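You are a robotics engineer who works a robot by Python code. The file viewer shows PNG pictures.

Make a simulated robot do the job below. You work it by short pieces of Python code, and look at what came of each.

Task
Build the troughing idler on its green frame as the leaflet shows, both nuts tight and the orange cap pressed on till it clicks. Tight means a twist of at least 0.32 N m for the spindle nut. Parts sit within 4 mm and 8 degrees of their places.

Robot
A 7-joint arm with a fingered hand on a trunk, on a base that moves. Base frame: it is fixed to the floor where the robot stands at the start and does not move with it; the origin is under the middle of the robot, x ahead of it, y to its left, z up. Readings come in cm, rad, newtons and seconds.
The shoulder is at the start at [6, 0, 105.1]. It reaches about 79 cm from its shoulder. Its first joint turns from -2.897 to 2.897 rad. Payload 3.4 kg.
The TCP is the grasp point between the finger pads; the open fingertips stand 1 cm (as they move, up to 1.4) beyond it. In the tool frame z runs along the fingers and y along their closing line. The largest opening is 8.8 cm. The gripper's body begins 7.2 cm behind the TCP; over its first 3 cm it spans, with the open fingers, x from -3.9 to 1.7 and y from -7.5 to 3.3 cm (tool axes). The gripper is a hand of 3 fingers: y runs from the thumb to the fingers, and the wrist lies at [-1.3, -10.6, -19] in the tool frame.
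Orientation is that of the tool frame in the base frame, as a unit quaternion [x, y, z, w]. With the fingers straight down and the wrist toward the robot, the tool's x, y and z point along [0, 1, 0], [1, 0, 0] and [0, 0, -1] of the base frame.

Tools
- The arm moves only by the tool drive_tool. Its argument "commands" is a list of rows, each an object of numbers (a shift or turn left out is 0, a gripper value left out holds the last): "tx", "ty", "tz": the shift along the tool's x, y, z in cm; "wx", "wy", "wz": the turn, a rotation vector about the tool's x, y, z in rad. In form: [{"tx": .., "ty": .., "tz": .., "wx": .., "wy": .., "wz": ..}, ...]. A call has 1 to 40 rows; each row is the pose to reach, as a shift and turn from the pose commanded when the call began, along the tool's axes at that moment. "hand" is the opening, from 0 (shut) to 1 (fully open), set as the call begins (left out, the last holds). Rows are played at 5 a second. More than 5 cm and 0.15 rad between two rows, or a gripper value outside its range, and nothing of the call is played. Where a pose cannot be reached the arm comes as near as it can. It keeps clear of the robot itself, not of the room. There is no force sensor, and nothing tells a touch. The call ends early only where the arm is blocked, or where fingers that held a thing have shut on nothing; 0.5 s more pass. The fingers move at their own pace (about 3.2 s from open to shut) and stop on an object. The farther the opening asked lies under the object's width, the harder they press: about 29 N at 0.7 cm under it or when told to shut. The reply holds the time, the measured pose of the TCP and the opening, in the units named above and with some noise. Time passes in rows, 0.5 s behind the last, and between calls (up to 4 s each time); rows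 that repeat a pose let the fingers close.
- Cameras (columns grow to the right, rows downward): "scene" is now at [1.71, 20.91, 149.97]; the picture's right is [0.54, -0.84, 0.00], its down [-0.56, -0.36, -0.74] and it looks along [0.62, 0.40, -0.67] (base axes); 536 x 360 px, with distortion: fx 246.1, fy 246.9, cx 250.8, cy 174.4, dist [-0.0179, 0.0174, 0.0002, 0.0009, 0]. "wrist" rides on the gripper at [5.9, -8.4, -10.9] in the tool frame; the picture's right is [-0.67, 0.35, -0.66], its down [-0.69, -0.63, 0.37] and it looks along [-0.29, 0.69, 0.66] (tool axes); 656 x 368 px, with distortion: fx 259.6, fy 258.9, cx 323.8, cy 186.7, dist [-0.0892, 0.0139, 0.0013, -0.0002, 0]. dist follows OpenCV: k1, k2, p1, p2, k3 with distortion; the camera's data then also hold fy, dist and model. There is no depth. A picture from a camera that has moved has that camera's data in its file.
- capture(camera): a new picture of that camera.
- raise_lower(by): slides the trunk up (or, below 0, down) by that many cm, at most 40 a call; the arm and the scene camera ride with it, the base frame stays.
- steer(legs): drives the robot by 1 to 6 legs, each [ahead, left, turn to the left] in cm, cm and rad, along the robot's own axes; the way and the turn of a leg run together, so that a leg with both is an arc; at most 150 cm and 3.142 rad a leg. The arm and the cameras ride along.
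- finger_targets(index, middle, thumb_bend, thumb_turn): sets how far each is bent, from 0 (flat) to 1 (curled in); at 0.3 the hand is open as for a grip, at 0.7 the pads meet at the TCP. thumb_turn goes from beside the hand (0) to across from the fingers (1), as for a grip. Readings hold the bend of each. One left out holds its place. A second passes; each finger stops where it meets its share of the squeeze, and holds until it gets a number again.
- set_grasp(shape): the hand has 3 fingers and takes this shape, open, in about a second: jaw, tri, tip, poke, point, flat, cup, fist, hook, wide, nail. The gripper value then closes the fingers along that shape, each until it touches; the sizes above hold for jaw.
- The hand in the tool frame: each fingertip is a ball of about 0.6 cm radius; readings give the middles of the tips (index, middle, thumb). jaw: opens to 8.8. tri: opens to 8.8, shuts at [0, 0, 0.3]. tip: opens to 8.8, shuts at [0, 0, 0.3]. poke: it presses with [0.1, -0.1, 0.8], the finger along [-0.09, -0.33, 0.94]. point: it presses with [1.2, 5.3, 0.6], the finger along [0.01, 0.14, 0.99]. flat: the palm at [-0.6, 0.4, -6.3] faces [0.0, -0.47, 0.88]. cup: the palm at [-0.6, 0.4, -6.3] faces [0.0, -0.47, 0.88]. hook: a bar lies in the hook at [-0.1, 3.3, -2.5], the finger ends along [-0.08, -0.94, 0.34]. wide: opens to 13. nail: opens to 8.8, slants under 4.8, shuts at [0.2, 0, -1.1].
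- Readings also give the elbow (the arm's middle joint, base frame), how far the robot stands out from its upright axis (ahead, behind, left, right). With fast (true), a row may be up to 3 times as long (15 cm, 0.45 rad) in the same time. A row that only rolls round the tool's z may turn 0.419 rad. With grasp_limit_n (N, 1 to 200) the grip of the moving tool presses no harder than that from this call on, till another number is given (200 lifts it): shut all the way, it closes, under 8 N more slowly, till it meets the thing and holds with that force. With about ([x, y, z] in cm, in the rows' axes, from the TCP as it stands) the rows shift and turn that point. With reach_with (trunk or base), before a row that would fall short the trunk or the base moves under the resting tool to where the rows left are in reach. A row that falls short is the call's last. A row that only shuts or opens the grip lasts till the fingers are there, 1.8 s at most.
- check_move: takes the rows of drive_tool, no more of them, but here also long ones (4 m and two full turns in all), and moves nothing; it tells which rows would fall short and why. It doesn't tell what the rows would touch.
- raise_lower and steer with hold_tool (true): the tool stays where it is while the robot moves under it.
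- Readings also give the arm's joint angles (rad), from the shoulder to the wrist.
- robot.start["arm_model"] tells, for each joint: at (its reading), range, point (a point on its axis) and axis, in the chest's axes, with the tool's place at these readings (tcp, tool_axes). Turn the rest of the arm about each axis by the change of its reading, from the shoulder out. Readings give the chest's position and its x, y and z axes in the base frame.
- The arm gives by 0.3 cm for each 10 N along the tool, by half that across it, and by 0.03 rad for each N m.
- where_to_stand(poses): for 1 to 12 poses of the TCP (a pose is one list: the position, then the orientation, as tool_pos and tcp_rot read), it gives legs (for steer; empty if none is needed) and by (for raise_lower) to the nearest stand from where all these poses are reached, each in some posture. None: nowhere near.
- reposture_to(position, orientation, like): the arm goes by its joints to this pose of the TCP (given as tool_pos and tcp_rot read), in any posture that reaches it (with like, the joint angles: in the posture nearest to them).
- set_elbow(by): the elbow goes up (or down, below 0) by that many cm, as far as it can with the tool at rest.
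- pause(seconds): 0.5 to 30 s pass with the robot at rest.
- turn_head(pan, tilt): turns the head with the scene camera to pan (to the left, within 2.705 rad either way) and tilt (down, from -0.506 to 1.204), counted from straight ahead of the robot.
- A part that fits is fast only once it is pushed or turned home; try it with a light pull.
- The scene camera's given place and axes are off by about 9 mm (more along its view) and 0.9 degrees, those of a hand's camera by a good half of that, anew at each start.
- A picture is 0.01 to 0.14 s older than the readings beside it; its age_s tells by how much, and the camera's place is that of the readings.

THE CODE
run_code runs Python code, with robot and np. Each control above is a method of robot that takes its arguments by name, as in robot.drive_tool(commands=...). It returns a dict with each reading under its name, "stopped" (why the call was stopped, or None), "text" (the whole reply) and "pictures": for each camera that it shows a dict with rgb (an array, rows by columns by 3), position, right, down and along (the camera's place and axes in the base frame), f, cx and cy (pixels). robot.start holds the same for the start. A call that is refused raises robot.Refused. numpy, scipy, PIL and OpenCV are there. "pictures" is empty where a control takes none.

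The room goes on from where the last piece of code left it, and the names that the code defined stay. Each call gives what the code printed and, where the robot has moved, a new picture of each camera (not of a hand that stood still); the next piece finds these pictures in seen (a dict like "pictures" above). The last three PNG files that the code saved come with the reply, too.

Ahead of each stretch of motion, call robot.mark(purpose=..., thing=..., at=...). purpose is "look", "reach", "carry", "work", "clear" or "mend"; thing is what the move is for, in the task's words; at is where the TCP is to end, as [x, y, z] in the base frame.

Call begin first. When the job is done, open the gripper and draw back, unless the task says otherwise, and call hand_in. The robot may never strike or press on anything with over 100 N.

Request:
begin()

```text
The code runs in /workdir/runs/start0.
clock: 0.0
tool_pos: [37.23, -7.54, 119.96]
tcp_rot: [0.707, 0.707, 0.0, 0.0]
opening: 8.78
shape: jaw
bend: [0.3, 0.3, 0.3, 0.97]
fingertips: [[0.47, 4.91, 0.15], [-0.94, 5.02, 0.37], [0.04, -4.96, 0.11]]
joint angles: [0.129, -0.429, -0.18, 1.82, 0.126, 1.129, -0.335]
elbow: [-1.59, 0.52, 130.29]
trunk travel left (down, up): [-52.4, 6.6]
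robot x, y, heading: [0.04, 0.0, 0.005]
stands out: [43.6, 24.5, 27.3, 23.6]
chest position: [-0.04, 0.01, 105.01]
chest axes: [[1.0, 0.0, 0.0008], [0.0, 1.0, -0.0005], [-0.0008, 0.0005, 1.0]]
head pan, tilt: [0.572, 0.733]
at 0 s; pictures: scene, wrist
```

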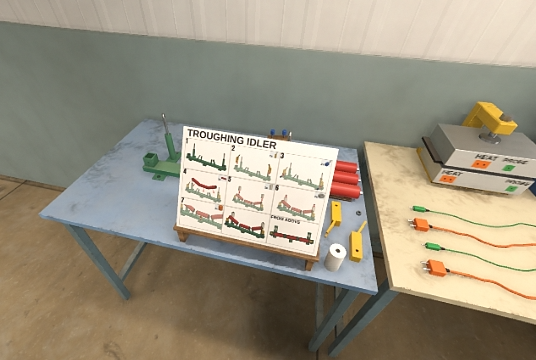

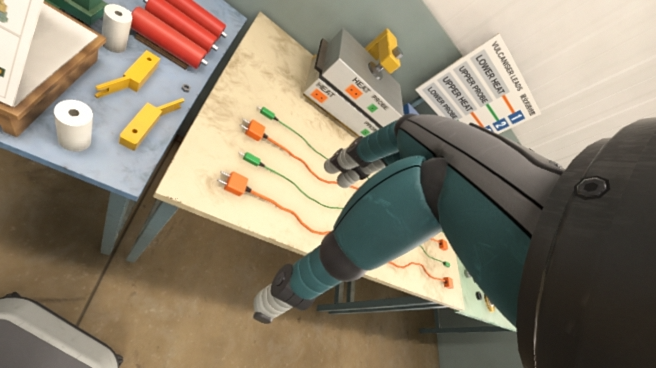

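```python
import numpy as np, cv2
from PIL import Image
print(robot.start.keys())
for k,v in robot.start.items():
    if k not in ('pictures',): print(k, v)
for c,p in robot.start['pictures'].items():
    print(c,{k:(v if k!='rgb' else v.shape) for k,v in p.items()})
def save(img,name,crop=None,s=3):
    if crop: x0,y0,x1,y1=crop; img=img[y0:y1,x0:x1]
    Image.fromarray(cv2.resize(img,None,fx=s,fy=s,interpolation=cv2.INTER_CUBIC)).save(name)
save(robot.start['pictures']['scene']['rgb'],'a.png',(120,100,390,300),5)
save(robot.start['pictures']['wrist']['rgb'],'b.png',(0,0,280,220),4)
```

```text
dict_keys(['stopped', 'text', 'clock', 'tool_pos', 'tcp_rot', 'opening', 'shape', 'bend', 'fingertips', 'joint angles', 'elbow', 'trunk travel left (down, up)', 'robot x, y, heading', 'stands out', 'chest position', 'chest axes', 'head pan, tilt', 'pictures', 'arm_model'])
stopped None
text clock: 0.0
tool_pos: [37.23, -7.54, 119.96]
tcp_rot: [0.707, 0.707, 0.0, 0.0]
opening: 8.78
shape: jaw
bend: [0.3, 0.3, 0.3, 0.97]
fingertips: [[0.47, 4.91, 0.15], [-0.94, 5.02, 0.37], [0.04, -4.96, 0.11]]
joint angles: [0.129, -0.429, -0.18, 1.82, 0.126, 1.129, -0.335]
elbow: [-1.59, 0.52, 130.29]
trunk travel left (down, up): [-52.4, 6.6]
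robot x, y, heading: [0.04, 0.0, 0.005]
stands out: [43.6, 24.5, 27.3, 23.6]
chest position: [-0.04, 0.01, 105.01]
chest axes: [[1.0, 0.0, 0.0008], [0.0, 1.0, -0.0005], [-0.0008, 0.0005, 1.0]]
head pan, tilt: [0.572, 0.733]
clock 0.0
tool_pos [37.23, -7.54, 119.96]
tcp_rot [0.707, 0.707, 0.0, 0.0]
opening 8.78
shape jaw
bend [0.3, 0.3, 0.3, 0.97]
fingertips [[0.47, 4.91, 0.15], [-0.94, 5.02, 0.37], [0.04, -4.96, 0.11]]
joint angles [0.129, -0.429, -0.18, 1.82, 0.126, 1.129, -0.335]
elbow [-1.59, 0.52, 130.29]
trunk travel left (down, up) [-52.4, 6.6]
robot x, y, heading [0.04, 0.0, 0.005]
stands out [43.6, 24.5, 27.3, 23.6]
chest position [-0.04, 0.01, 105.01]
chest axes [[1.0, 0.0, 0.0008], [0.0, 1.0, -0.0005], [-0.0008, 0.0005, 1.0]]
head pan, tilt [0.572, 0.733]
arm_model {'at': [0.1295, -0.4297, -0.17994, 1.82073, 0.12636, 1.12888, -0.33475], 'range': [[-2.86234, 2.86234], [-1.46608, 2.05949], [-2.56563, 2.56563], [0.03491, 2.56563], [-2.86234, 2.86234], [-2.00713, 2.00713], [-3.00197, 3.00197]], 'point': [[6.07, -0.04, -15.32], [6.08, -0.05, 0.03], [2.86, 0.37, 7.14], [-1.7, 0.34, 25.11], [7.0, -2.69, 30.18], [26.84, -8.97, 33.8], [31.05, -8.96, 28.21]], 'axis': [[-0.0008, 0.0005, -1.0], [0.1291, 0.9916, 0.0004], [-0.4124, 0.0534, 0.9094], [0.2884, 0.9546, 0.0748], [0.9393, -0.2972, 0.1715], [0.2627, 0.9444, 0.1979], [0.6012, 0.0002, -0.7991]], 'slides': [False, False, False, False, False, False, False], 'tcp': [37.42, -7.69, 14.81], 'tool_axes': [[0.0001, 1.0, 0.0004], [1.0, -0.0001, -0.0007], [-0.0007, 0.0004, -1.0]]}
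scene {'position': array([  1.71,  20.91, 149.97]), 'right': array([ 5.414e-01, -8.408e-01,  8.000e-04]), 'down': array([-0.5625, -0.3629, -0.7429]), 'along': array([ 0.6249,  0.4017, -0.6694]), 'f': 246.1, 'cx': 250.8, 'cy': 174.4, 'fy': 246.9, 'dist': array([-0.0179,  0.0174,  0.0002,  0.0009,  0.    ]), 'model': 'radial', 'age_s': 0.044, 'rgb': (360, 536, 3)}
wrist {'position': array([ 28.91,  -1.54, 130.82]), 'right': array([ 0.3467, -0.6703,  0.6561]), 'down': array([-0.6298, -0.6847, -0.3668]), 'along': array([ 0.6951, -0.2861, -0.6595]), 'f': 259.6, 'cx': 323.8, 'cy': 186.7, 'fy': 258.9, 'dist': array([-0.0892,  0.0139,  0.0013, -0.0002,  0.    ]), 'model': 'radial', 'age_s': 0.052, 'rgb': (368, 656, 3)}
at 0 s; pictures: a.png, b.png
```

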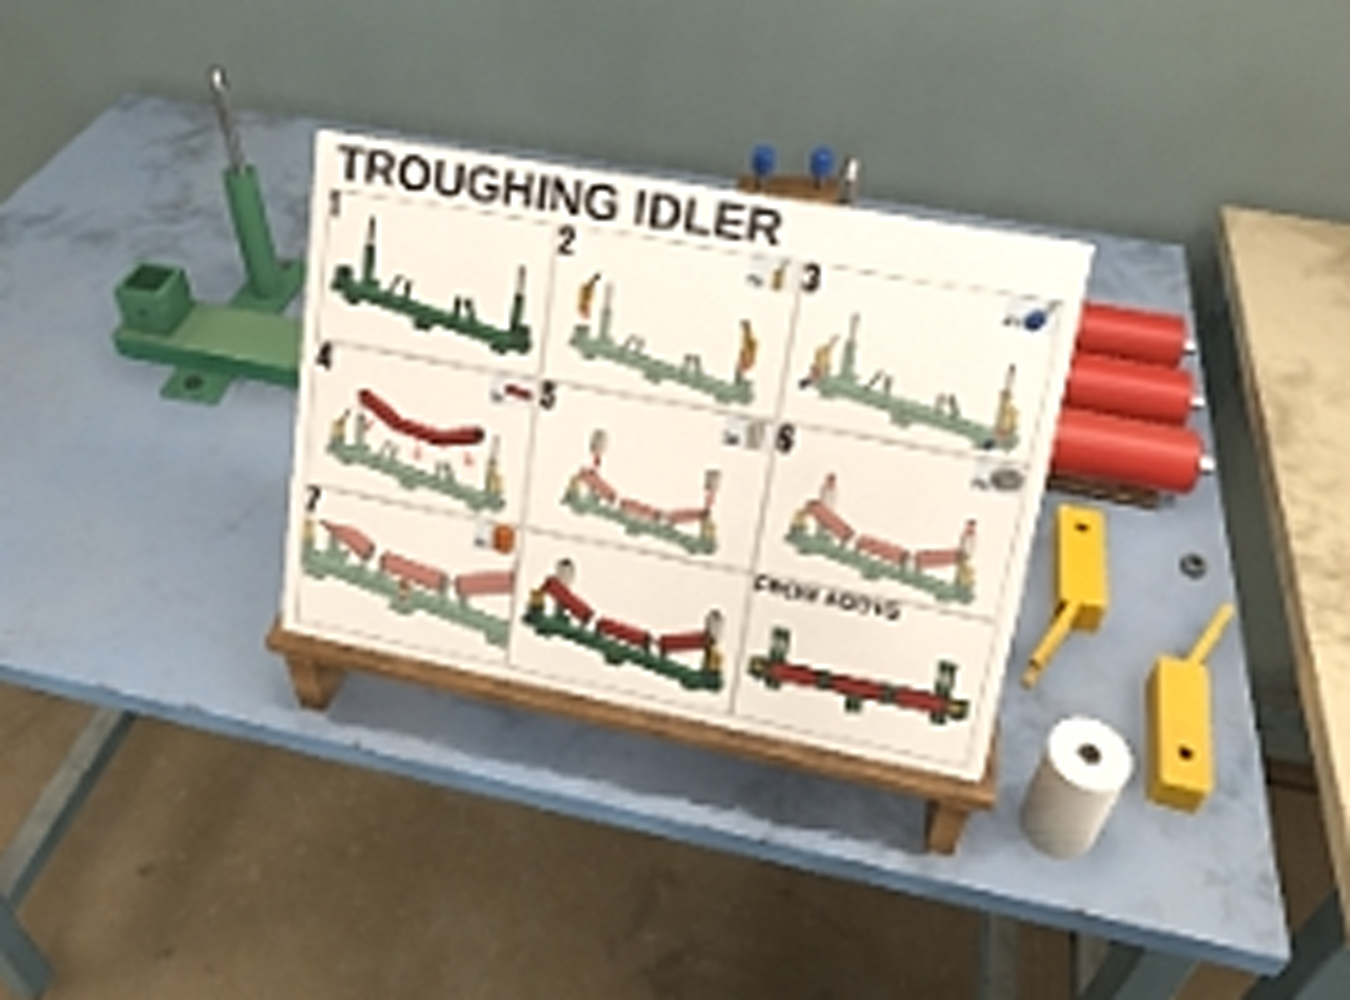

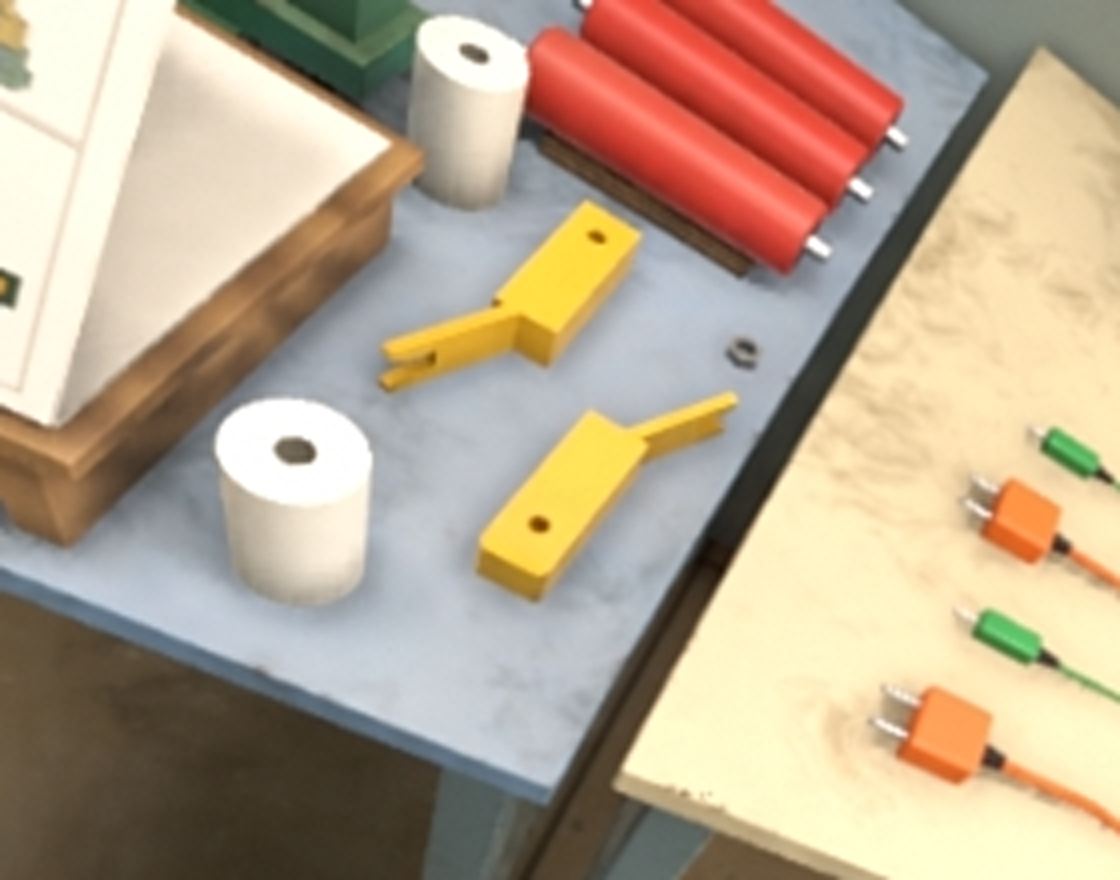

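```python
from scipy.spatial.transform import Rotation as Rot
from scipy.optimize import least_squares
np.set_printoptions(precision=3,suppress=True,linewidth=150)
def K(p): return np.array([[p['f'],0,p['cx']],[0,p['fy'],p['cy']],[0,0,1.]])
def Rc(p): return np.array([p['right'],p['down'],p['along']]).T
def ray(p,uv):
    n=cv2.undistortPointsIter(np.array([[uv]],float),K(p),np.array(p['dist']),None,None,(3,100,1e-9))[0,0]
    d=Rc(p)@np.array([n[0],n[1],1]); return np.array(p['position'],float),d/np.linalg.norm(d)
def onz(p,uv,z):
    o,d=ray(p,uv); return o+d*(z-o[2])/d[2]
def proj(p,P):
    P=np.atleast_2d(np.array(P,float)); Q=(P-p['position'])@Rc(p)
    return cv2.projectPoints(Q,np.zeros(3),np.zeros(3),K(p),np.array(p['dist']))[0][:,0]
def tri(obs):
    A=np.zeros((3,3));b=np.zeros(3)
    for p,uv in obs:
        o,d=ray(p,uv);M=np.eye(3)-np.outer(d,d);A+=M;b+=M@o
    X=np.linalg.solve(A,b)
    return X,[np.round(proj(p,X)[0]-uv,1) for p,uv in obs]
def un(x,y,crop,s): return np.array([crop[0]+(x+.5)/s-.5,crop[1]+(y+.5)/s-.5])
S0=robot.start['pictures']['scene'];W0=robot.start['pictures']['wrist']
for n,a,b in [('white top',(1090,752),(295,450)),('nut',(1193,566),(743,350)),('y1 hole',(1081,526),(597,236)),('y2 hole',(1186,752),(539,524)),('corner near',(1287,962),(552,785)),('corner far',(1185,245),(988,73)),('stand corner',(996,790),(72,463))]:
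    print(n,tri([(S0,un(*a,(120,100),5)),(W0,un(*b,(0,0),4))]))
```

```text
white top (array([47.007, 20.612, 87.491]), [array([-0. , -1.5]), array([-1.1,  2.7])])
nut (array([71.801, 19.041, 79.928]), [array([ 0.4, -2. ]), array([-1.8,  2.7])])
y1 hole (array([68.403, 26.935, 82.451]), [array([ 0.3, -1.5]), array([-1.4,  2.2])])
y2 hole (array([54.206, 15.598, 82.097]), [array([-0.1, -1.7]), array([-1.1,  2.7])])
corner near (array([47.081,  6.833, 77.758]), [array([-0.6, -2.5]), array([-0.7,  3.5])])
corner far (array([109.911,  29.937,  81.159]), [array([ 0.9, -1.5]), array([-1.9,  1.6])])
stand corner (array([42.208, 24.178, 86.457]), [array([-0. , -0.5]), array([-0.3,  0.9])])
at 0 s; pictures: none, as the robot has not moved
```

```python
def cap(cam,n=6):
    ps=[robot.capture(camera=cam)['pictures'][cam] for i in range(n)]
    p=dict(ps[-1]); p['rgb']=np.clip(np.mean([q['rgb'].astype(float) for q in ps],0)+.5,0,255).astype(np.uint8)
    for k in ('position','right','down','along'): p[k]=np.mean([q[k] for q in ps],0)
    return p
S=cap('scene',8)
r=robot.capture(camera='scene');print(r['text'])
for n,uv in [('FL',(40,213)),('BL',(146,119)),('FR',(377.5,292)),('BR',(357,149))]: print(n,onz(S,uv,79.5))
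for n,uv,z in [('frame L',(143,170),80),('standL',(173.5,226),86),('standR',(319,258),86)]: print(n,onz(S,uv,z))
src=np.float32([un(318,130,(120,100),5),un(1095,243,(120,100),5),un(978,778,(120,100),5),un(281,625,(120,100),5)])
H=cv2.getPerspectiveTransform(src,np.float32([[0,0],[1400,0],[1400,1100],[0,1100]]))
Image.fromarray(cv2.warpPerspective(S['rgb'],H,(1400,1100),flags=cv2.INTER_LANCZOS4)).save('a.png')
```

```text
taken
FL [  7.995 116.679  79.5  ]
BL [ 74.666 139.197  79.5  ]
FR [45.448  6.752 79.5  ]
BR [110.78   29.911  79.5  ]
frame L [ 44.013 103.836  80.   ]
standL [27.789 66.686 86.   ]
standR [42.284 24.049 86.   ]
at 0 s; pictures: a.png
```

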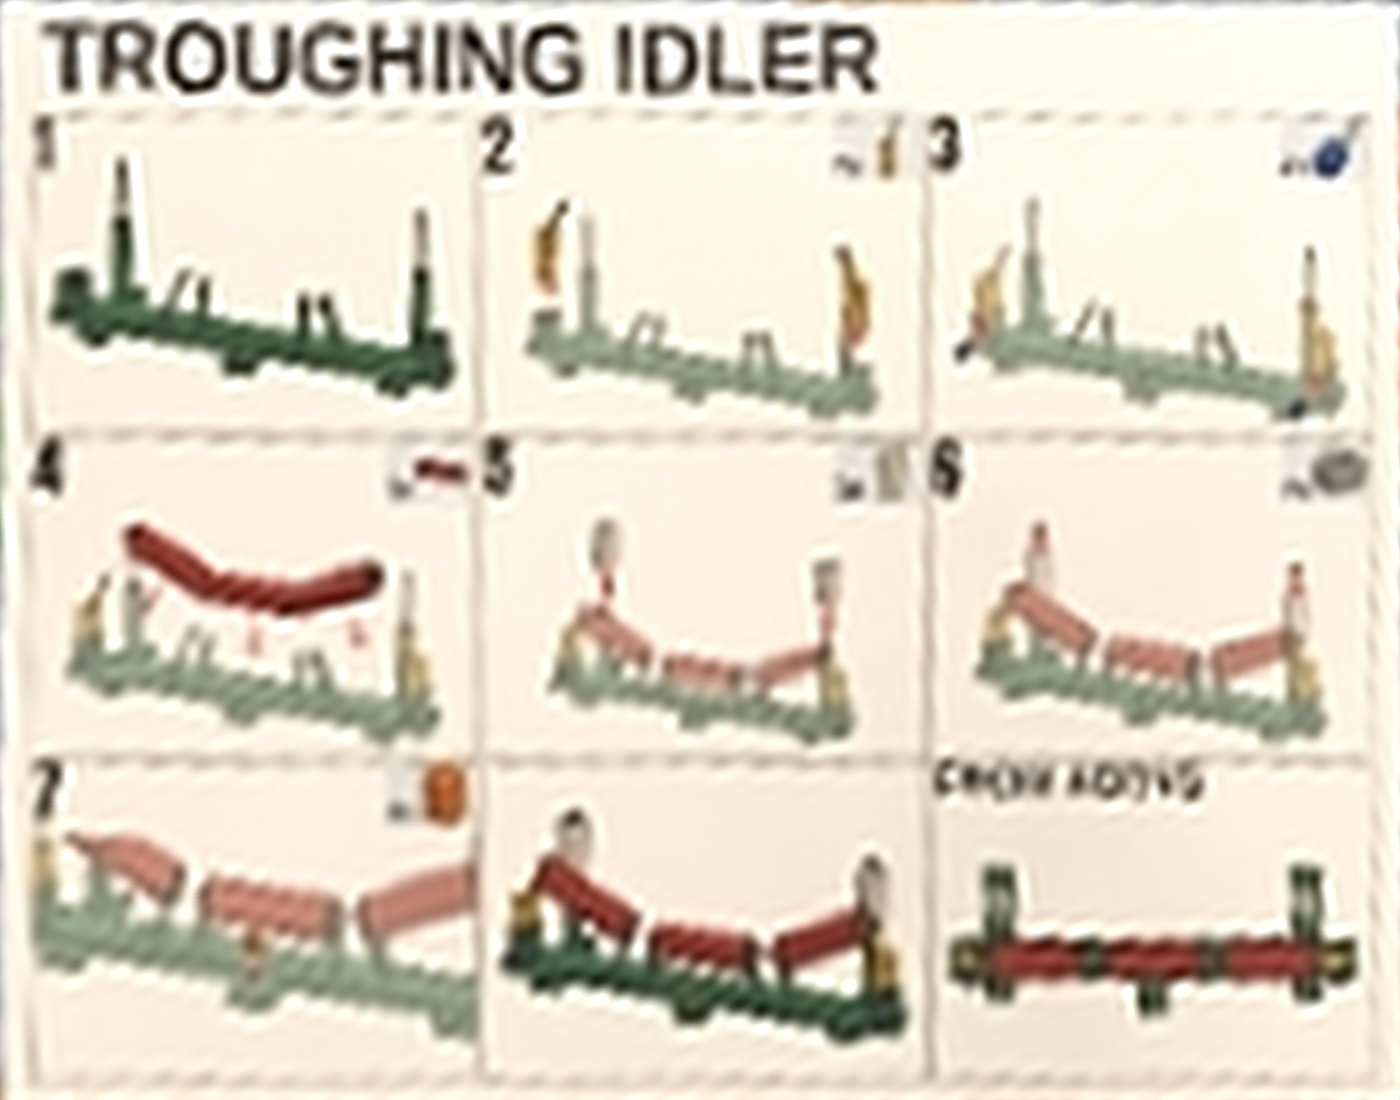

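```python
W=cap('wrist',6)
LOG=[]
def state(n=1):
    r=robot.capture(camera='scene'); return r
print(state().keys())
LOG.append(dict(name='start',scene=S,wrist=W,r=robot.start))
robot.mark(purpose='look',thing='room between the base and the table',at=[37.2,-7.5,120])
r=robot.turn_head(pan=-0.3,tilt=1.2);print(r['text'])
S1=cap('scene',4);save(S1['rgb'],'a.png',None,2.5)
```

```text
dict_keys(['stopped', 'text', 'taken', 'pictures'])
clock: 1.6
tool_pos: [37.25, -7.55, 119.96]
tcp_rot: [0.707, 0.707, 0.0, 0.002]
opening: 8.76
shape: jaw
bend: [0.3, 0.3, 0.3, 0.97]
fingertips: [[0.47, 4.91, 0.15], [-0.94, 5.02, 0.37], [0.04, -4.96, 0.11]]
joint angles: [0.129, -0.429, -0.18, 1.82, 0.126, 1.127, -0.335]
elbow: [-1.59, 0.52, 130.29]
trunk travel left (down, up): [-52.4, 6.6]
robot x, y, heading: [0.04, 0.0, 0.005]
stands out: [43.6, 24.5, 23.7, 23.6]
chest position: [-0.04, 0.01, 105.01]
chest axes: [[1.0, 0.0, 0.0008], [0.0, 1.0, -0.0004], [-0.0008, 0.0004, 1.0]]
head pan, tilt: [-0.3, 1.199]
at 2 s; pictures: scene, wrist, a.png
```

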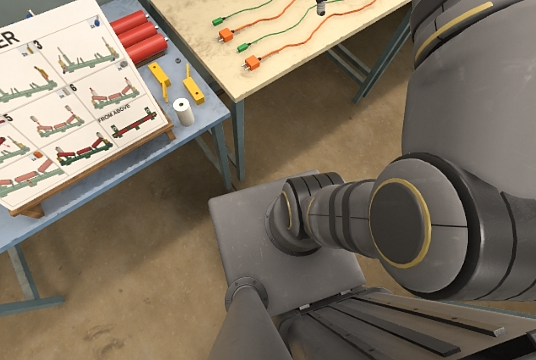

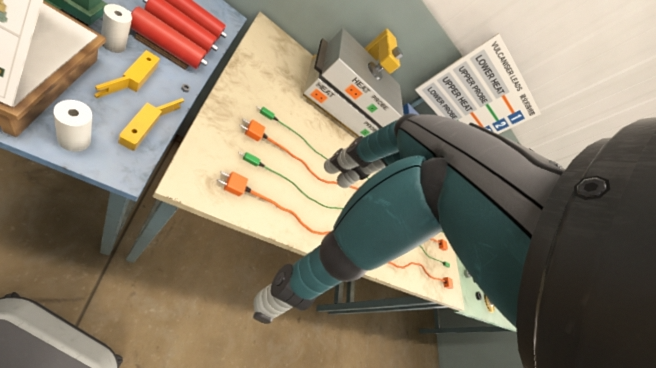

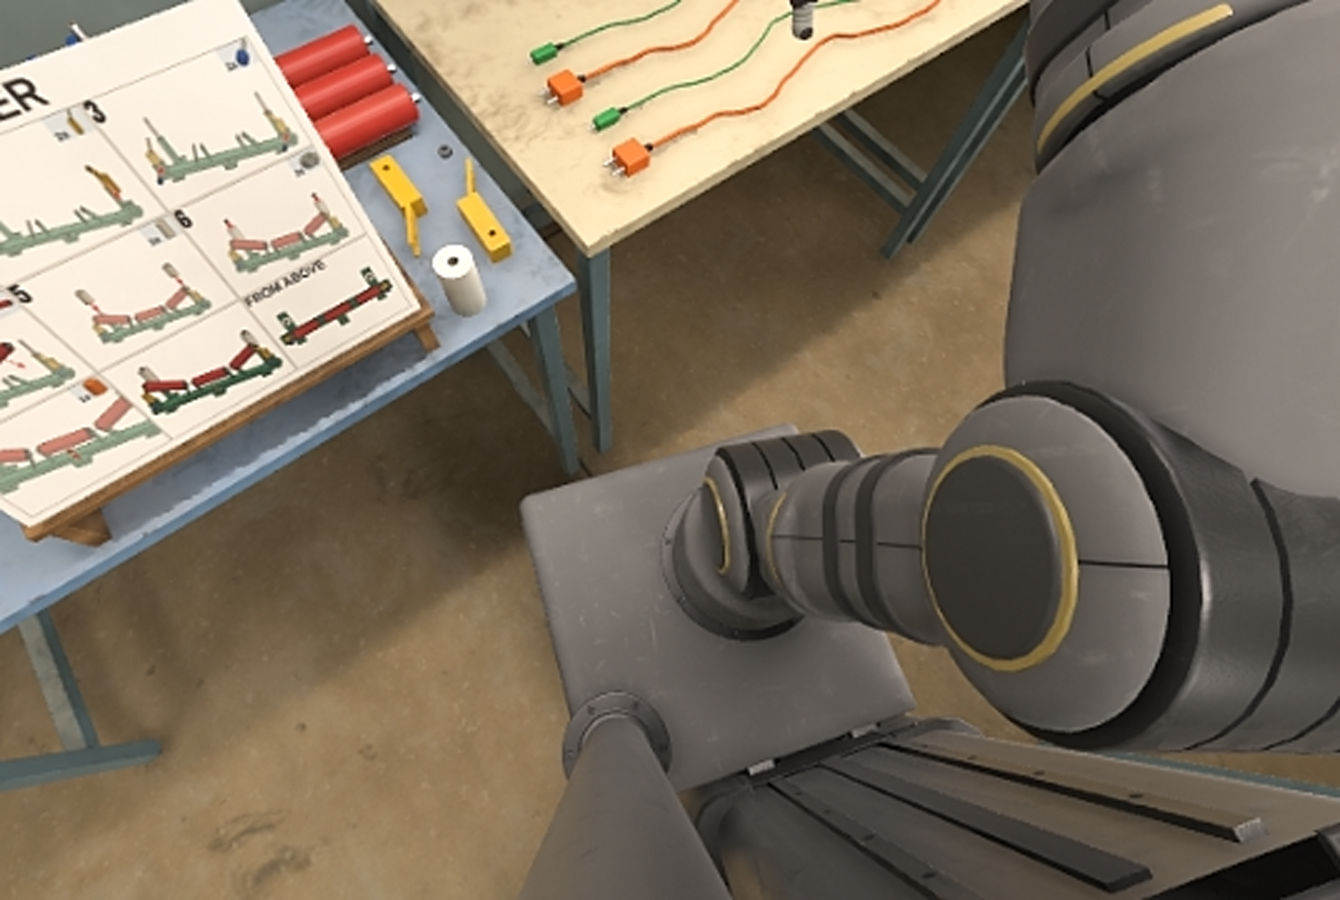

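```python
LOG.append(dict(name='down',scene=S1,r=r))
print({k:v for k,v in S1.items() if k!='rgb'})
for z in (80,85,89.7):
    print(z,[onz(S1,un(*q,(0,0),2.5),z) for q in [(520,497),(795,424),(915,712),(680,792),(745,560),(617,745)]])
for z in (15,25,35): print('base',onz(W,(15,293),z),onz(W,(122,362),z),onz(S1,un(975,730,(0,0),2.5),z))
TH=0.333
ev=np.array([np.cos(TH),np.sin(TH),0]);eu=np.array([-np.sin(TH),np.cos(TH),0]);ez=np.array([0,0,1.])
RT=np.array([ev,eu,ez]).T
def T(P): return np.array(P)@RT     # base -> table (v,u,z)
def B(P): return np.array(P)@RT.T
print('legs',[T(onz(S1,un(*q,(0,0),2.5),0)) for q in [(572,472),(603,450),(160,755),(890,257),(0,785)]], T(onz(S,(127,300),0)),T(onz(S,(313,352),0)))
# leaflet top right corner, bottom right
print(T(onz(W,un(422,152,(0,0),4),86.4)),T(onz(W,un(72,463,(0,0),4),86.4)))
for u in (9,10,11):
    o,d=ray(S,un(1095,243,(120,100),5));o=T(o);d=T(d);print('TR',o+d*(u-o[1])/d[1])
for u in (52,53,54):
    o,d=ray(S,un(318,130,(120,100),5));o=T(o);d=T(d);print('TL',o+d*(u-o[1])/d[1])
for n,q,z in [('white2 top',(474,53),87.5),('white1 top',(295,450),87.5),('frame corner',(360,100),80),('y1 hole',(597,236),82.2),('y2 hole',(539,524),82.2),('nut',(743,350),80.3),('red1 end',(828,252),84)]: print(n,T(onz(W,un(*q,(0,0),4),z)))
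print('pins',T(onz(S,un(763,160,(120,100),5),87)),T(onz(S,un(822,162,(120,100),5),87)))
print('socket',T(onz(S,un(150,278,(120,100),5),86)),'foot',T(onz(S,un(193,383,(120,100),5),80.5)),'post',T(onz(S,un(263,290,(120,100),5),82)))
```

```text
{'position': array([ -0.33,  14.07, 146.33]), 'right': array([-0.296, -0.955,  0.   ]), 'down': array([-0.89 ,  0.276, -0.363]), 'along': array([ 0.347, -0.108, -0.932]), 'f': 246.1, 'cx': 250.8, 'cy': 174.4, 'fy': 246.9, 'dist': array([-0.018,  0.017,  0.   ,  0.001,  0.   ]), 'model': 'radial', 'age_s': 0.025}
80 [array([21.066, 20.01 , 80.   ]), array([ 20.115, -12.722,  80.   ]), array([-11.835, -12.086,  80.   ]), array([-11.496,  12.353,  80.   ]), array([ 7.114, -1.436, 80.   ]), array([-5.901, 16.891, 80.   ])]
85 [array([19.453, 19.562, 85.   ]), array([ 18.574, -10.702,  85.   ]), array([-10.968, -10.115,  85.   ]), array([-10.654,  12.482,  85.   ]), array([ 6.552, -0.267, 85.   ]), array([-5.481, 16.679, 85.   ])]
89.7 [array([17.937, 19.142, 89.7  ]), array([17.125, -8.804, 89.7  ]), array([-10.152,  -8.261,  89.7  ]), array([-9.863, 12.604, 89.7  ]), array([ 6.025,  0.831, 89.7  ]), array([-5.087, 16.479, 89.7  ])]
base [24.346 18.947 15.   ] [ 23.661 -18.782  15.   ] [-29.422 -47.358  15.   ]
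base [24.74  17.178 25.   ] [ 24.114 -17.293  25.   ] [-27.206 -42.681  25.   ]
base [25.134 15.41  35.   ] [ 24.567 -15.805  35.   ] [-24.991 -38.003  35.   ]
legs [array([50.913, -3.609,  0.   ]), array([ 51.076, -13.235,   0.   ]), array([ 50.882, 103.005,   0.   ]), array([  50.206, -114.353,    0.   ]), array([ 65.252, 130.971,   0.   ])] [ 46.96  102.903   0.   ] [47.317 -3.87   0.   ]
[69.043  9.505 86.4  ] [47.952  9.13  86.4  ]
TR [ 66.172   9.    111.067]
TR [ 60.514  10.    114.88 ]
TR [ 54.856  11.    118.693]
TL [ 62.743  52.    113.862]
TL [ 64.398  53.    112.761]
TL [ 66.054  54.    111.66 ]
white2 top [75.4   10.924 87.5  ]
white1 top [51.637  4.25  87.5  ]
frame corner [75.986 16.036 80.   ]
y1 hole [74.481  3.26  82.2  ]
y2 hole [56.869 -2.879 82.2  ]
nut [74.749 -5.492 80.3  ]
red1 end [81.825 -6.489 84.   ]
pins [108.097  33.004  87.   ] [109.084  27.526  87.   ]
socket [79.025 80.777 86.   ] foot [73.047 74.868 80.5  ] post [84.265 73.816 82.   ]
at 2 s; pictures: none, as the robot has not moved
```

```python
AM=robot.start['arm_model']
Q0=np.array(AM['at']);QR=np.array(AM['range']);JP=np.array(AM['point']);JA=np.array(AM['axis']);JA/=np.linalg.norm(JA,axis=1)[:,None]
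TCP0=np.array(AM['tcp']);RT0=Rot.from_matrix(np.array(AM['tool_axes']).T).as_matrix()
def rv(w): return cv2.Rodrigues(np.array(w,float))[0]
def lg(R): return cv2.Rodrigues(np.array(R,float))[0].ravel()
def nrm(v): v=np.array(v,float); return v/np.linalg.norm(v)
def fk(q):
    R=np.eye(3);t=np.zeros(3);P=[];A=[]
    for i in range(7):
        P.append(R@JP[i]+t);A.append(R@JA[i])
        Ri=rv(JA[i]*(q[i]-Q0[i])); t=t+R@(JP[i]-Ri@JP[i]); R=R@Ri
    return R@TCP0+t,R@RT0,np.array(P),np.array(A)
def ik(p,R,q,it=60,bias=None):
    q=np.array(q,float)
    for k in range(it):
        x,Rx,P,A=fk(q)
        e=np.r_[(p-x)/30,lg(R@Rx.T)]
        if np.linalg.norm(e)<1e-4: break
        J=np.vstack([np.cross(A,x-P).T/30,A.T])
        dq=J.T@np.linalg.solve(J@J.T+1e-4*np.eye(6),e)
        m=np.abs(dq).max()
        if m>.4:dq*=.4/m
        q=np.clip(q+dq,QR[:,0],QR[:,1])
    return q,np.linalg.norm(e)
def chestT(v,u,h,z=111.6): return np.array([v,u,z]),rv([0,0,h])   # in table frame
def mkR(y,z):
    z=nrm(z);y=np.array(y,float);y=nrm(y-z*(y@z));return np.array([np.cross(y,z),y,z]).T
LEAF=dict(u0=9.0,u1=54.2,poly=np.array([[48,79.5],[48,86.5],[66.2,112],[69,86.5],[69,79.5]]))
def dleaf(P):
    P=np.atleast_2d(P);du=np.maximum(0,np.maximum(LEAF['u0']-P[:,1],P[:,1]-LEAF['u1']))
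    c=LEAF['poly'].astype(np.float32).reshape(-1,1,2)
    d=np.array([max(0,-cv2.pointPolygonTest(c,(float(a),float(b)),True)) for a,b in P[:,[0,2]]])
    return np.hypot(d,du)
def seg(a,b,n=12): return np.linspace(a,b,n)
def armclear(q,ch):
    x,R,P,A=fk(q);c,Rch=ch;P=P@Rch.T+c;x=Rch@x+c;R=Rch@R
    return dict(up=dleaf(seg(P[1],P[3])).min(),fore=dleaf(seg(P[3],P[5])).min(),hand=dleaf(seg(P[5],x+R@[-1,-2,-8])).min(),cam=dleaf(x+R@[5.9,-8.4,-10.9]).min(),elbow=P[3])
rng=np.random.default_rng(0)
def sols(p,R,ch,n=30):
    c,Rch=ch;out=[]
    for i in range(n):
        q,e=ik(Rch.T@(np.array(p)-c),Rch.T@R,Q0+rng.normal(size=7)*[.6,.5,.9,.4,1,.5,1.2])
        if e<2e-3: out.append(q)
    return out
def show(d): return {k:np.round(v,1).tolist() for k,v in d.items()}
for st in [(20,-10,0),(20,-18,0),(21,-25,0)]:
    ch=chestT(*st);print(st)
    q=Q0
    for n,p,R in [('hover',(66,-2,95),mkR([0,1,0],[.5,0,-.87])),('pick',(70,3,81),mkR([0,1,0],[.5,0,-.87])),('mid',(68,1,90),mkR([0,1,0],[0,0,-1])),('stand',(68,1,86),mkR([.7,.7,0],[-.61,.61,-.5])),('regrasp',(68,1,86),mkR([.7,.7,0],[0,0,-1])),('ins',(79,19,88),mkR([0,1,0],[0,0,-1]))]:
        q,e=ik(ch[1].T@(np.array(p)-ch[0]),ch[1].T@R,q)
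        print(' ',n,q,round(e,4),show(armclear(q,ch)))
```

```text
(20, -10, 0)
  hover [-2.084 -0.558 -2.083  2.228  0.793  0.341 -2.634] 0.0 {'up': 37.6, 'fore': 22.7, 'hand': 13.0, 'cam': 19.6, 'elbow': [36.2, -21.8, 132.8]}
  pick [-2.403 -1.196 -2.268  1.941  0.658 -0.008 -2.813] 0.0 {'up': 37.2, 'fore': 16.6, 'hand': 8.0, 'cam': 14.4, 'elbow': [46.4, -25.0, 119.1]}
  mid [-2.7   -0.794 -2.566  1.686  0.35   0.789 -1.837] 0.0001 {'up': 36.9, 'fore': 18.8, 'hand': 10.1, 'cam': 16.4, 'elbow': [45.5, -17.2, 127.8]}
  stand [-2.584 -1.34  -2.566  1.257  0.55   1.15  -1.042] 0.0001 {'up': 34.4, 'fore': 27.9, 'hand': 15.0, 'cam': 18.5, 'elbow': [49.1, -22.2, 114.8]}
  regrasp [-2.568 -0.78  -2.428  2.037  0.507  0.037 -1.417] 0.0 {'up': 37.6, 'fore': 16.4, 'hand': 10.1, 'cam': 9.8, 'elbow': [44.2, -19.1, 128.3]}
  ins [-2.862 -1.466 -1.871  0.747 -0.745  1.052 -1.117] 0.5466 {'up': 26.2, 'fore': 17.3, 'hand': 16.7, 'cam': 12.5, 'elbow': [52.0, -14.1, 113.3]}
(20, -18, 0)
  hover [-2.299 -0.618 -2.032  2.212  0.723  0.129 -2.416] 0.0 {'up': 42.2, 'fore': 22.7, 'hand': 13.0, 'cam': 19.6, 'elbow': [39.2, -28.2, 132.0]}
  pick [-2.626 -1.235 -2.245  1.878  0.54  -0.146 -2.564] 0.0 {'up': 40.5, 'fore': 16.6, 'hand': 8.0, 'cam': 14.4, 'elbow': [49.4, -28.2, 118.2]}
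  mid [-2.862 -0.834 -2.525  1.642  0.31   0.69  -1.661] 0.0001 {'up': 39.5, 'fore': 18.8, 'hand': 10.1, 'cam': 16.4, 'elbow': [47.0, -22.0, 127.0]}
  stand [-2.74  -1.321 -2.566  1.308  0.674  1.011 -1.049] 0.0001 {'up': 38.3, 'fore': 27.9, 'hand': 15.0, 'cam': 18.5, 'elbow': [50.7, -26.5, 115.3]}
  regrasp [-2.862 -0.768 -2.525  1.971  0.681 -0.037 -1.373] 0.0405 {'up': 40.3, 'fore': 17.2, 'hand': 11.0, 'cam': 10.5, 'elbow': [46.0, -21.7, 128.4]}
  ins [-2.862 -1.466 -1.804  0.595 -0.852  1.048 -1.014] 0.5072 {'up': 33.4, 'fore': 27.8, 'hand': 26.4, 'cam': 23.1, 'elbow': [52.0, -22.0, 113.5]}
(21, -25, 0)
  hover [-2.569 -0.616 -2.083  2.171  0.353 -0.006 -1.887] 0.0 {'up': 46.5, 'fore': 22.7, 'hand': 13.0, 'cam': 19.6, 'elbow': [42.5, -31.4, 131.9]}
  pick [-2.862 -1.207 -2.3    1.802  0.418 -0.22  -2.257] 0.0436 {'up': 41.5, 'fore': 17.4, 'hand': 8.9, 'cam': 15.1, 'elbow': [52.0, -29.5, 118.8]}
  mid [-2.862 -0.983 -2.274  1.591 -0.113  0.601 -1.245] 0.008 {'up': 43.0, 'fore': 19.0, 'hand': 10.3, 'cam': 16.5, 'elbow': [49.8, -28.9, 124.2]}
  stand [-2.708 -1.458 -2.279  1.343  0.372  0.787 -0.854] 0.0001 {'up': 43.8, 'fore': 27.9, 'hand': 15.0, 'cam': 18.5, 'elbow': [51.9, -33.7, 112.3]}
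  regrasp [-2.862 -0.971 -2.251  1.892  1.276 -0.33  -2.021] 0.002 {'up': 43.1, 'fore': 16.4, 'hand': 10.2, 'cam': 9.8, 'elbow': [49.6, -28.8, 124.5]}
  ins [-2.862 -1.466 -1.306  0.705  1.95  -1.031 -3.002] 1.6888 {'up': 40.1, 'fore': 33.3, 'hand': 29.3, 'cam': 24.2, 'elbow': [52.8, -29.0, 115.2]}
at 2 s; pictures: none, as the robot has not moved
```

```python
SH=JP[1]; WT=RT0.T@(JP[5]-TCP0); L1=np.linalg.norm(JP[3]-JP[1]);L2=np.linalg.norm(JP[5]-JP[3]);print(WT,L1,L2)
def swivel(q):
    x,R,P,A=fk(q);n=nrm(P[5]-P[1]);up=nrm(ez-n*n[2]);rt=np.cross(n,up);e=P[3]-P[1]
    return np.arctan2(e@rt,e@up)     # + : elbow to the right
def iks(p,R,sw,qw=None):
    w=p+R@WT;d=w-SH;D=np.linalg.norm(d)
    if D>L1+L2-.3: return None
    n=d/D;up=nrm(ez-n*n[2]);rt=np.cross(n,up);al=(D*D+L1*L1-L2*L2)/2/D;h=np.sqrt(max(0,L1*L1-al*al))
    E=SH+n*al+h*(up*np.cos(sw)+rt*np.sin(sw))
    az=np.arctan2(d[1],d[0])
    def f(a):
        P=fk(np.r_[a,0,0,0])[2];return np.r_[(P[3]-E)*.1,P[5]-w]
    a=least_squares(f,[-az+sw*.5,.6,sw,1.4]).x
    best=None
    for s in ([qw] if qw is not None else [])+[[0,.6,0],[1.2,.6,-1.2],[-1.2,.6,1.2],[0,-.6,0],[1.2,-.6,-1.2],[-1.2,-.6,1.2]]:
        r=least_squares(lambda b:(fk(np.r_[a,b])[1]-R).ravel(),s)
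        b=(r.x+np.pi)%(2*np.pi)-np.pi
        if r.cost<1e-6:
            c=np.sum((b-(qw if qw is not None else 0))**2)
            if best is None or c<best[0]: best=(c,b)
    return None if best is None else np.r_[a,best[1]]
def test(st,poses,sws=(0,)):
    ch=chestT(*st);print('stand',st)
    for n,p,R in poses:
        pc=ch[1].T@(np.array(p,float)-ch[0]);Rq=ch[1].T@R
        D=np.linalg.norm(pc+Rq@WT-SH)
        for sw in sws:
            q=iks(pc,Rq,sw)
            if q is None: print('  ',n,'D %.1f out'%D);break
            print('  ',n,'D %.1f sw %.1f'%(D,sw),np.round(q,2),'LIM' if np.any((q<QR[:,0])|(q>QR[:,1])) else '',show(armclear(q,ch)))
poses=[('pick',(70,3,81),mkR([0,1,0],[.5,0,-.87])),('stand',(68,1,86),mkR([.7,.7,0],[-.61,.61,-.5])),('regrasp',(68,1,86),mkR([.7,.7,0],[0,0,-1])),('ins',(79,19,88),mkR([0,1,0],[0,0,-1])),('pick2',(61,-3,81),mkR([0,1,0],[-.5,0,-.87]))]
for st in [(20,-10,0),(20,-18,0)]: test(st,poses,(0,.7))
```

```text
[ -1.273 -10.593 -18.983] 26.261890640241422 31.25258069344034
stand (20, -10, 0)
   pick D 38.1 sw 0.0 [-0.07  0.85 -0.    1.94 -1.27 -0.64 -0.3 ]  {'up': 29.0, 'fore': 16.6, 'hand': 8.0, 'cam': 14.4, 'elbow': [47.9, -8.5, 126.2]}
   pick D 38.1 sw 0.7 [ 0.63  1.09  0.75  1.94 -1.47 -0.12 -0.57]  {'up': 36.8, 'fore': 16.6, 'hand': 8.0, 'cam': 14.4, 'elbow': [47.1, -22.4, 121.5]}
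   stand D 50.3 sw 0.0 [ 0.18  1.23 -0.    1.26  1.13  1.39 -1.27]  {'up': 28.0, 'fore': 25.4, 'hand': 15.0, 'cam': 18.5, 'elbow': [51.4, -14.7, 117.0]}
   stand D 50.3 sw 0.7 [ 0.61  1.38  0.66  1.26  0.44  1.12 -0.99]  {'up': 34.9, 'fore': 27.9, 'hand': 15.0, 'cam': 18.5, 'elbow': [48.7, -23.3, 114.0]}
   regrasp D 36.0 sw 0.0 [-0.08  0.62 -0.    2.04 -1.49 -0.4   0.88]  {'up': 34.1, 'fore': 16.4, 'hand': 10.1, 'cam': 9.8, 'elbow': [43.9, -8.7, 130.9]}
   regrasp D 36.0 sw 0.7 [ 0.75  0.92  0.92  2.04 -1.41  0.15  0.37]  {'up': 37.6, 'fore': 16.4, 'hand': 10.1, 'cam': 9.8, 'elbow': [44.0, -23.0, 125.7]}
   ins D 57.4 out
   pick2 D 48.0 sw 0.0 [ 0.08  1.11 -0.    1.41  0.64  1.26 -1.88]  {'up': 27.2, 'fore': 21.9, 'hand': 14.0, 'cam': 20.4, 'elbow': [50.8, -12.0, 120.2]}
   pick2 D 48.0 sw 0.7 [ 0.57  1.28  0.69  1.41 -0.09  1.14 -1.45]  {'up': 34.8, 'fore': 22.9, 'hand': 14.0, 'cam': 20.4, 'elbow': [48.9, -22.0, 116.6]}
stand (20, -18, 0)
   pick D 39.5 sw 0.0 [-0.29  0.88 -0.    1.88 -1.08 -0.56 -0.29]  {'up': 31.1, 'fore': 16.6, 'hand': 8.0, 'cam': 14.4, 'elbow': [47.4, -11.8, 125.6]}
   pick D 39.5 sw 0.7 [ 0.39  1.11  0.74  1.88 -0.44 -0.14 -1.44]  {'up': 38.9, 'fore': 16.6, 'hand': 8.0, 'cam': 14.4, 'elbow': [49.6, -25.1, 121.0]}
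   stand D 49.6 sw 0.0 [ 0.01  1.21 -0.    1.31  1.26  1.28 -1.25]  {'up': 31.2, 'fore': 27.4, 'hand': 15.0, 'cam': 18.5, 'elbow': [51.6, -18.3, 117.6]}
   stand D 49.6 sw 0.7 [ 0.46  1.36  0.67  1.31  0.56  0.98 -0.99]  {'up': 39.1, 'fore': 27.9, 'hand': 15.0, 'cam': 18.5, 'elbow': [50.4, -27.7, 114.4]}
   regrasp D 37.5 sw 0.0 [-0.29  0.65 -0.    1.97 -1.35 -0.3   0.93]  {'up': 36.1, 'fore': 16.4, 'hand': 10.1, 'cam': 9.8, 'elbow': [43.8, -12.7, 130.3]}
   regrasp D 37.5 sw 0.7 [ 0.5   0.94  0.9   1.97 -1.79  0.24  0.92]  {'up': 41.8, 'fore': 16.4, 'hand': 10.1, 'cam': 9.8, 'elbow': [47.0, -26.3, 125.3]}
   ins D 60.5 out
   pick2 D 48.0 sw 0.0 [-0.1   1.11 -0.    1.41  0.76  1.19 -1.79]  {'up': 30.1, 'fore': 22.9, 'hand': 14.0, 'cam': 20.4, 'elbow': [50.8, -15.6, 120.1]}
   pick2 D 48.0 sw 0.7 [ 0.39  1.28  0.69  1.41 -0.    1.04 -1.37]  {'up': 38.0, 'fore': 22.9, 'hand': 14.0, 'cam': 20.4, 'elbow': [50.7, -25.8, 116.6]}
at 2 s; pictures: none, as the robot has not moved
```

```python
poses=[('pick',(70,3,81),mkR([0,1,0],[.5,0,-.87])),('ins',(79,19,88),mkR([0,1,0],[0,0,-1])),('red3',(93,2,84),mkR([1,0,0],[0,0,-1]))]
for st in [(21,-6,0),(21,0,0),(21,8,0),(28,24,0),(28,40,0)]: test(st,poses,(0,.6,1.2))
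```

```text
stand (21, -6, 0)
   pick D 37.2 sw 0.0 [ 0.04  0.84 -0.    1.99 -1.36 -0.69 -0.32]  {'up': 27.8, 'fore': 16.5, 'hand': 8.0, 'cam': 14.4, 'elbow': [48.7, -7.0, 126.5]}
   pick D 37.2 sw 0.6 [ 0.68  1.02  0.67  1.99 -1.71 -0.23 -0.37]  {'up': 34.5, 'fore': 16.6, 'hand': 8.0, 'cam': 14.4, 'elbow': [46.8, -19.2, 123.0]}
   pick D 37.2 sw 1.2 [ 1.05  1.43  1.07  1.99 -1.47  0.25 -0.97]  {'up': 35.0, 'fore': 16.6, 'hand': 8.0, 'cam': 14.4, 'elbow': [42.7, -27.0, 113.6]}
   ins D 55.3 sw 0.0 [-0.27  1.22 -0.    0.8   0.73  1.06 -1.65]  {'up': 17.0, 'fore': 4.3, 'hand': 12.0, 'cam': 5.4, 'elbow': [51.8, 0.7, 117.3]}
   ins D 55.3 sw 0.6 [-0.02  1.3   0.62  0.8   0.04  0.98 -1.42]  {'up': 18.2, 'fore': 6.2, 'hand': 12.0, 'cam': 5.4, 'elbow': [52.9, -3.6, 116.0]}
   ins D 55.3 sw 1.2 [ 0.14  1.49  1.2   0.8  -0.64  1.04 -1.19]  {'up': 18.8, 'fore': 7.2, 'hand': 12.0, 'cam': 5.4, 'elbow': [53.3, -6.5, 112.4]}
   red3 D 56.4 sw 0.0 [-0.12  1.38  0.    0.64 -0.16  0.49  0.24]  {'up': 16.4, 'fore': 10.2, 'hand': 17.2, 'cam': 16.5, 'elbow': [53.1, -2.9, 113.2]}
   red3 D 56.4 sw 0.6 [ 0.07  1.44  0.6   0.64 -0.97  0.58  0.52]  {'up': 18.4, 'fore': 11.6, 'hand': 17.2, 'cam': 16.5, 'elbow': [53.3, -6.0, 112.3]}
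   red3 D 56.4 sw 1.2 [ 0.2   1.59  1.17  0.64 -1.61  0.74  0.59]  {'up': 19.4, 'fore': 12.5, 'hand': 17.2, 'cam': 16.5, 'elbow': [53.2, -8.1, 109.7]}
stand (21, 0, 0)
   pick D 37.9 sw 0.0 [ 0.21  0.85 -0.    1.95 -1.55 -0.74 -0.28]  {'up': 26.6, 'fore': 16.1, 'hand': 8.0, 'cam': 14.4, 'elbow': [48.4, -4.7, 126.2]}
   pick D 37.9 sw 0.6 [ 0.84  1.03  0.66  1.95 -2.18 -0.3  -0.02]  {'up': 32.4, 'fore': 16.6, 'hand': 8.0, 'cam': 14.4, 'elbow': [44.5, -16.2, 122.7]}
   pick D 37.9 sw 1.2 [ 1.2   1.44  1.07  1.95 -1.03  0.32 -1.51]  {'up': 32.8, 'fore': 16.6, 'hand': 8.0, 'cam': 14.4, 'elbow': [39.4, -23.2, 113.5]}
   ins D 54.1 sw 0.0 [-0.16  1.14 -0.    0.94  0.74  1.08 -1.78]  {'up': 16.7, 'fore': 2.9, 'hand': 12.0, 'cam': 5.4, 'elbow': [51.9, 3.9, 119.3]}
   ins D 54.1 sw 0.6 [ 0.14  1.24  0.64  0.94  0.05  0.98 -1.52]  {'up': 17.8, 'fore': 5.3, 'hand': 12.0, 'cam': 5.4, 'elbow': [52.6, -1.6, 117.6]}
   ins D 54.1 sw 1.2 [ 0.32  1.47  1.2   0.94 -0.64  1.05 -1.24]  {'up': 18.3, 'fore': 6.7, 'hand': 12.0, 'cam': 5.4, 'elbow': [52.8, -5.2, 113.1]}
   red3 D 56.0 sw 0.0 [-0.01  1.34  0.    0.7  -0.02  0.45  0.03]  {'up': 14.7, 'fore': 8.5, 'hand': 17.2, 'cam': 16.5, 'elbow': [53.2, 0.3, 114.1]}
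   red3 D 56.0 sw 0.6 [ 0.2   1.41  0.6   0.7  -0.9   0.53  0.38]  {'up': 16.7, 'fore': 10.4, 'hand': 17.2, 'cam': 16.5, 'elbow': [53.1, -3.4, 113.0]}
   red3 D 56.0 sw 1.2 [ 0.34  1.58  1.17  0.7  -1.56  0.71  0.49]  {'up': 17.8, 'fore': 11.4, 'hand': 17.2, 'cam': 16.5, 'elbow': [52.7, -5.8, 110.0]}
stand (21, 8, 0)
   pick D 40.2 sw 0.0 [ 0.42  0.89  0.    1.84 -1.8  -0.82 -0.2 ]  {'up': 25.1, 'fore': 15.2, 'hand': 8.0, 'cam': 14.4, 'elbow': [47.6, -1.3, 125.3]}
   pick D 40.2 sw 0.6 [ 1.01  1.06  0.65  1.84 -2.56 -0.46  0.22]  {'up': 30.5, 'fore': 16.6, 'hand': 8.0, 'cam': 14.4, 'elbow': [41.7, -11.3, 121.9]}
   pick D 40.2 sw 1.2 [ 1.35  1.46  1.08  1.84 -0.72  0.49 -1.94]  {'up': 30.9, 'fore': 16.6, 'hand': 8.0, 'cam': 14.4, 'elbow': [35.8, -16.8, 113.0]}
   ins D 53.4 sw 0.0 [-0.01  1.11 -0.    1.    0.72  1.14 -1.91]  {'up': 16.4, 'fore': 1.7, 'hand': 12.0, 'cam': 5.4, 'elbow': [51.9, 8.2, 120.1]}
   ins D 53.4 sw 0.6 [ 0.31  1.21  0.65  1.    0.05  1.04 -1.64]  {'up': 16.8, 'fore': 3.6, 'hand': 12.0, 'cam': 5.4, 'elbow': [51.8, 2.2, 118.3]}
   ins D 53.4 sw 1.2 [ 0.5   1.46  1.21  1.   -0.62  1.11 -1.36]  {'up': 16.7, 'fore': 5.3, 'hand': 12.0, 'cam': 5.4, 'elbow': [51.4, -1.8, 113.4]}
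   red3 D 56.5 sw 0.0 [ 0.13  1.38  0.    0.63  0.16  0.5  -0.25]  {'up': 12.2, 'fore': 5.9, 'hand': 17.2, 'cam': 16.5, 'elbow': [53.1, 4.6, 113.1]}
   red3 D 56.5 sw 0.6 [ 0.32  1.44  0.6   0.63 -0.7   0.54  0.08]  {'up': 13.5, 'fore': 7.8, 'hand': 17.2, 'cam': 16.5, 'elbow': [52.5, 1.5, 112.1]}
   red3 D 56.5 sw 1.2 [ 0.45  1.59  1.17  0.63 -1.39  0.68  0.22]  {'up': 13.9, 'fore': 8.9, 'hand': 17.2, 'cam': 16.5, 'elbow': [51.9, -0.4, 109.6]}
stand (28, 24, 0)
   pick D 44.0 sw 0.0 [ 0.85  0.98  0.    1.64 -2.2  -1.04 -0.17]  {'up': 20.3, 'fore': 12.3, 'hand': 8.0, 'cam': 14.4, 'elbow': [49.5, 6.3, 123.4]}
   pick D 44.0 sw 0.6 [ 1.37  1.13  0.64  1.64  0.23  0.81 -2.9 ]  {'up': 25.5, 'fore': 14.9, 'hand': 8.0, 'cam': 14.4, 'elbow': [41.1, 0.2, 120.3]}
   pick D 44.0 sw 1.2 [ 1.68  1.49  1.1   1.64 -0.57  0.88 -2.37]  {'up': 25.9, 'fore': 15.7, 'hand': 8.0, 'cam': 14.4, 'elbow': [34.3, -2.3, 112.2]}
   ins D 49.0 sw 0.0 [ 0.32  0.93  0.    1.35  0.66  1.19 -2.25]  {'up': 16.3, 'fore': 4.2, 'hand': 12.0, 'cam': 5.4, 'elbow': [55.8, 16.7, 124.5]}
   ins D 49.0 sw 0.6 [ 0.77  1.07  0.7   1.35  0.01  1.08 -1.9 ]  {'up': 16.7, 'fore': 2.4, 'hand': 12.0, 'cam': 5.4, 'elbow': [52.8, 8.7, 121.9]}
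   ins D 49.0 sw 1.2 [ 1.02  1.4   1.23  1.35 -0.64  1.18 -1.54]  {'up': 15.5, 'fore': 2.8, 'hand': 12.0, 'cam': 5.4, 'elbow': [50.4, 3.7, 115.0]}
   red3 D 54.3 sw 0.0 [ 0.45  1.23  0.    0.91  0.61  0.47 -0.92]  {'up': 10.2, 'fore': 0.6, 'hand': 17.2, 'cam': 16.5, 'elbow': [57.2, 12.8, 117.0]}
   red3 D 54.3 sw 0.6 [ 0.73  1.32  0.61  0.91 -0.43  0.45 -0.38]  {'up': 11.4, 'fore': 3.6, 'hand': 17.2, 'cam': 16.5, 'elbow': [54.7, 8.1, 115.4]}
   red3 D 54.3 sw 1.2 [ 0.91  1.54  1.17  0.91 -1.25  0.63 -0.07]  {'up': 11.2, 'fore': 5.4, 'hand': 17.2, 'cam': 16.5, 'elbow': [52.6, 5.3, 111.1]}
stand (28, 40, 0)
   pick D 56.6 sw 0.0 [ 1.05  1.49  0.    0.6  -2.44 -1.51  0.13]  {'up': 14.5, 'fore': 6.7, 'hand': 8.0, 'cam': 14.4, 'elbow': [47.2, 17.3, 110.4]}
   pick D 56.6 sw 0.6 [ 1.23  1.54  0.58  0.6   0.11  1.45 -2.86]  {'up': 16.1, 'fore': 7.7, 'hand': 8.0, 'cam': 14.4, 'elbow': [44.6, 16.0, 109.5]}
   pick D 56.6 sw 1.2 [ 1.35  1.68  1.15  0.6   2.66 -1.48  0.44]  {'up': 16.3, 'fore': 7.9, 'hand': 8.0, 'cam': 14.4, 'elbow': [42.8, 15.6, 107.3]}
   ins D 56.1 sw 0.0 [ 0.6   1.28  0.    0.68  0.52  1.58 -2.27]  {'up': 10.9, 'fore': 0.5, 'hand': 12.0, 'cam': 5.4, 'elbow': [55.5, 25.3, 115.7]}
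   ins D 56.1 sw 0.6 [ 0.81  1.35  0.62  0.68 -0.06  1.54 -2.1 ]  {'up': 11.9, 'fore': 0.0, 'hand': 12.0, 'cam': 5.4, 'elbow': [53.4, 22.5, 114.7]}
   ins D 56.1 sw 1.2 [ 0.94  1.52  1.2   0.68 -0.63  1.6  -1.93]  {'up': 11.5, 'fore': 0.0, 'hand': 12.0, 'cam': 5.4, 'elbow': [51.9, 20.7, 111.8]}
   red3 D 62.8 out
at 2 s; pictures: none, as the robot has not moved
```

```python
ps=[robot.capture(camera='wrist')['pictures']['wrist'] for i in range(8)]
print(np.array([np.r_[p['position'],p['along']*100,p['right']*100] for p in ps]))
def basepose(r):
    c=T(r['chest position']);ax=np.array(r['chest axes'])[0];return np.array([c[0],c[1],np.arctan2(ax[1],ax[0])-TH])
def legto(a,b):
    th=b[2]-a[2];d=(rv([0,0,-a[2]])@np.array([b[0]-a[0],b[1]-a[1],0]))[:2]
    V=np.eye(2) if abs(th)<1e-5 else np.array([[np.sin(th),-(1-np.cos(th))],[1-np.cos(th),np.sin(th)]])/th
    l=np.linalg.solve(V,d);return [float(l[0]),float(l[1]),float(th)]
def mark(purpose,thing,at): robot.mark(purpose=purpose,thing=thing,at=[round(float(x),1) for x in B(at)])
mark('reach','first yellow bracket',(70,3,81))
r=robot.raise_lower(by=6.5)
r=robot.steer(legs=[legto(basepose(r),(19,-8,0))]);print(r['text'])
r=robot.turn_head(pan=-0.05,tilt=0.95);print(r['stopped'],basepose(r))
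S2=cap('scene',6);W2=cap('wrist',6);LOG.append(dict(name='R',scene=S2,wrist=W2,r=r))
save(S2['rgb'],'a.png',None,2.5)
```

```text
[[ 28.93  -1.54 130.81  69.56 -28.64 -65.88  34.61 -67.    65.67]
 [ 28.93  -1.54 130.81  69.56 -28.64 -65.88  34.61 -67.    65.67]
 [ 28.93  -1.54 130.81  69.56 -28.64 -65.88  34.61 -67.    65.67]
 [ 28.93  -1.54 130.81  69.56 -28.64 -65.88  34.61 -67.    65.67]
 [ 28.93  -1.54 130.81  69.56 -28.64 -65.88  34.61 -67.    65.67]
 [ 28.93  -1.54 130.81  69.56 -28.64 -65.88  34.61 -67.    65.67]
 [ 28.93  -1.54 130.81  69.56 -28.64 -65.88  34.61 -67.    65.67]
 [ 28.93  -1.54 130.81  69.56 -28.64 -65.88  34.61 -67.    65.67]]
clock: 4.7
tool_pos: [58.85, 3.63, 126.5]
tcp_rot: [0.58, 0.815, 0.0, 0.001]
opening: 8.76
shape: jaw
bend: [0.3, 0.3, 0.3, 0.97]
fingertips: [[0.47, 4.91, 0.15], [-0.94, 5.02, 0.37], [0.04, -4.96, 0.11]]
joint angles: [0.131, -0.431, -0.18, 1.822, 0.127, 1.127, -0.337]
elbow: [19.64, -1.77, 136.6]
trunk travel left (down, up): [-58.9, 0.1]
robot x, y, heading: [21.23, -1.25, 0.335]
stands out: [43.5, 25.9, 26.6, 27.3]
chest position: [21.18, -1.4, 111.66]
chest axes: [[0.9449, 0.3272, 0.0017], [-0.3272, 0.9449, -0.0006], [-0.0018, 0.0, 1.0]]
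head pan, tilt: [-0.3, 1.201]
None [19.635 -8.209 -0.   ]
at 6 s; pictures: scene, wrist, a.png
```

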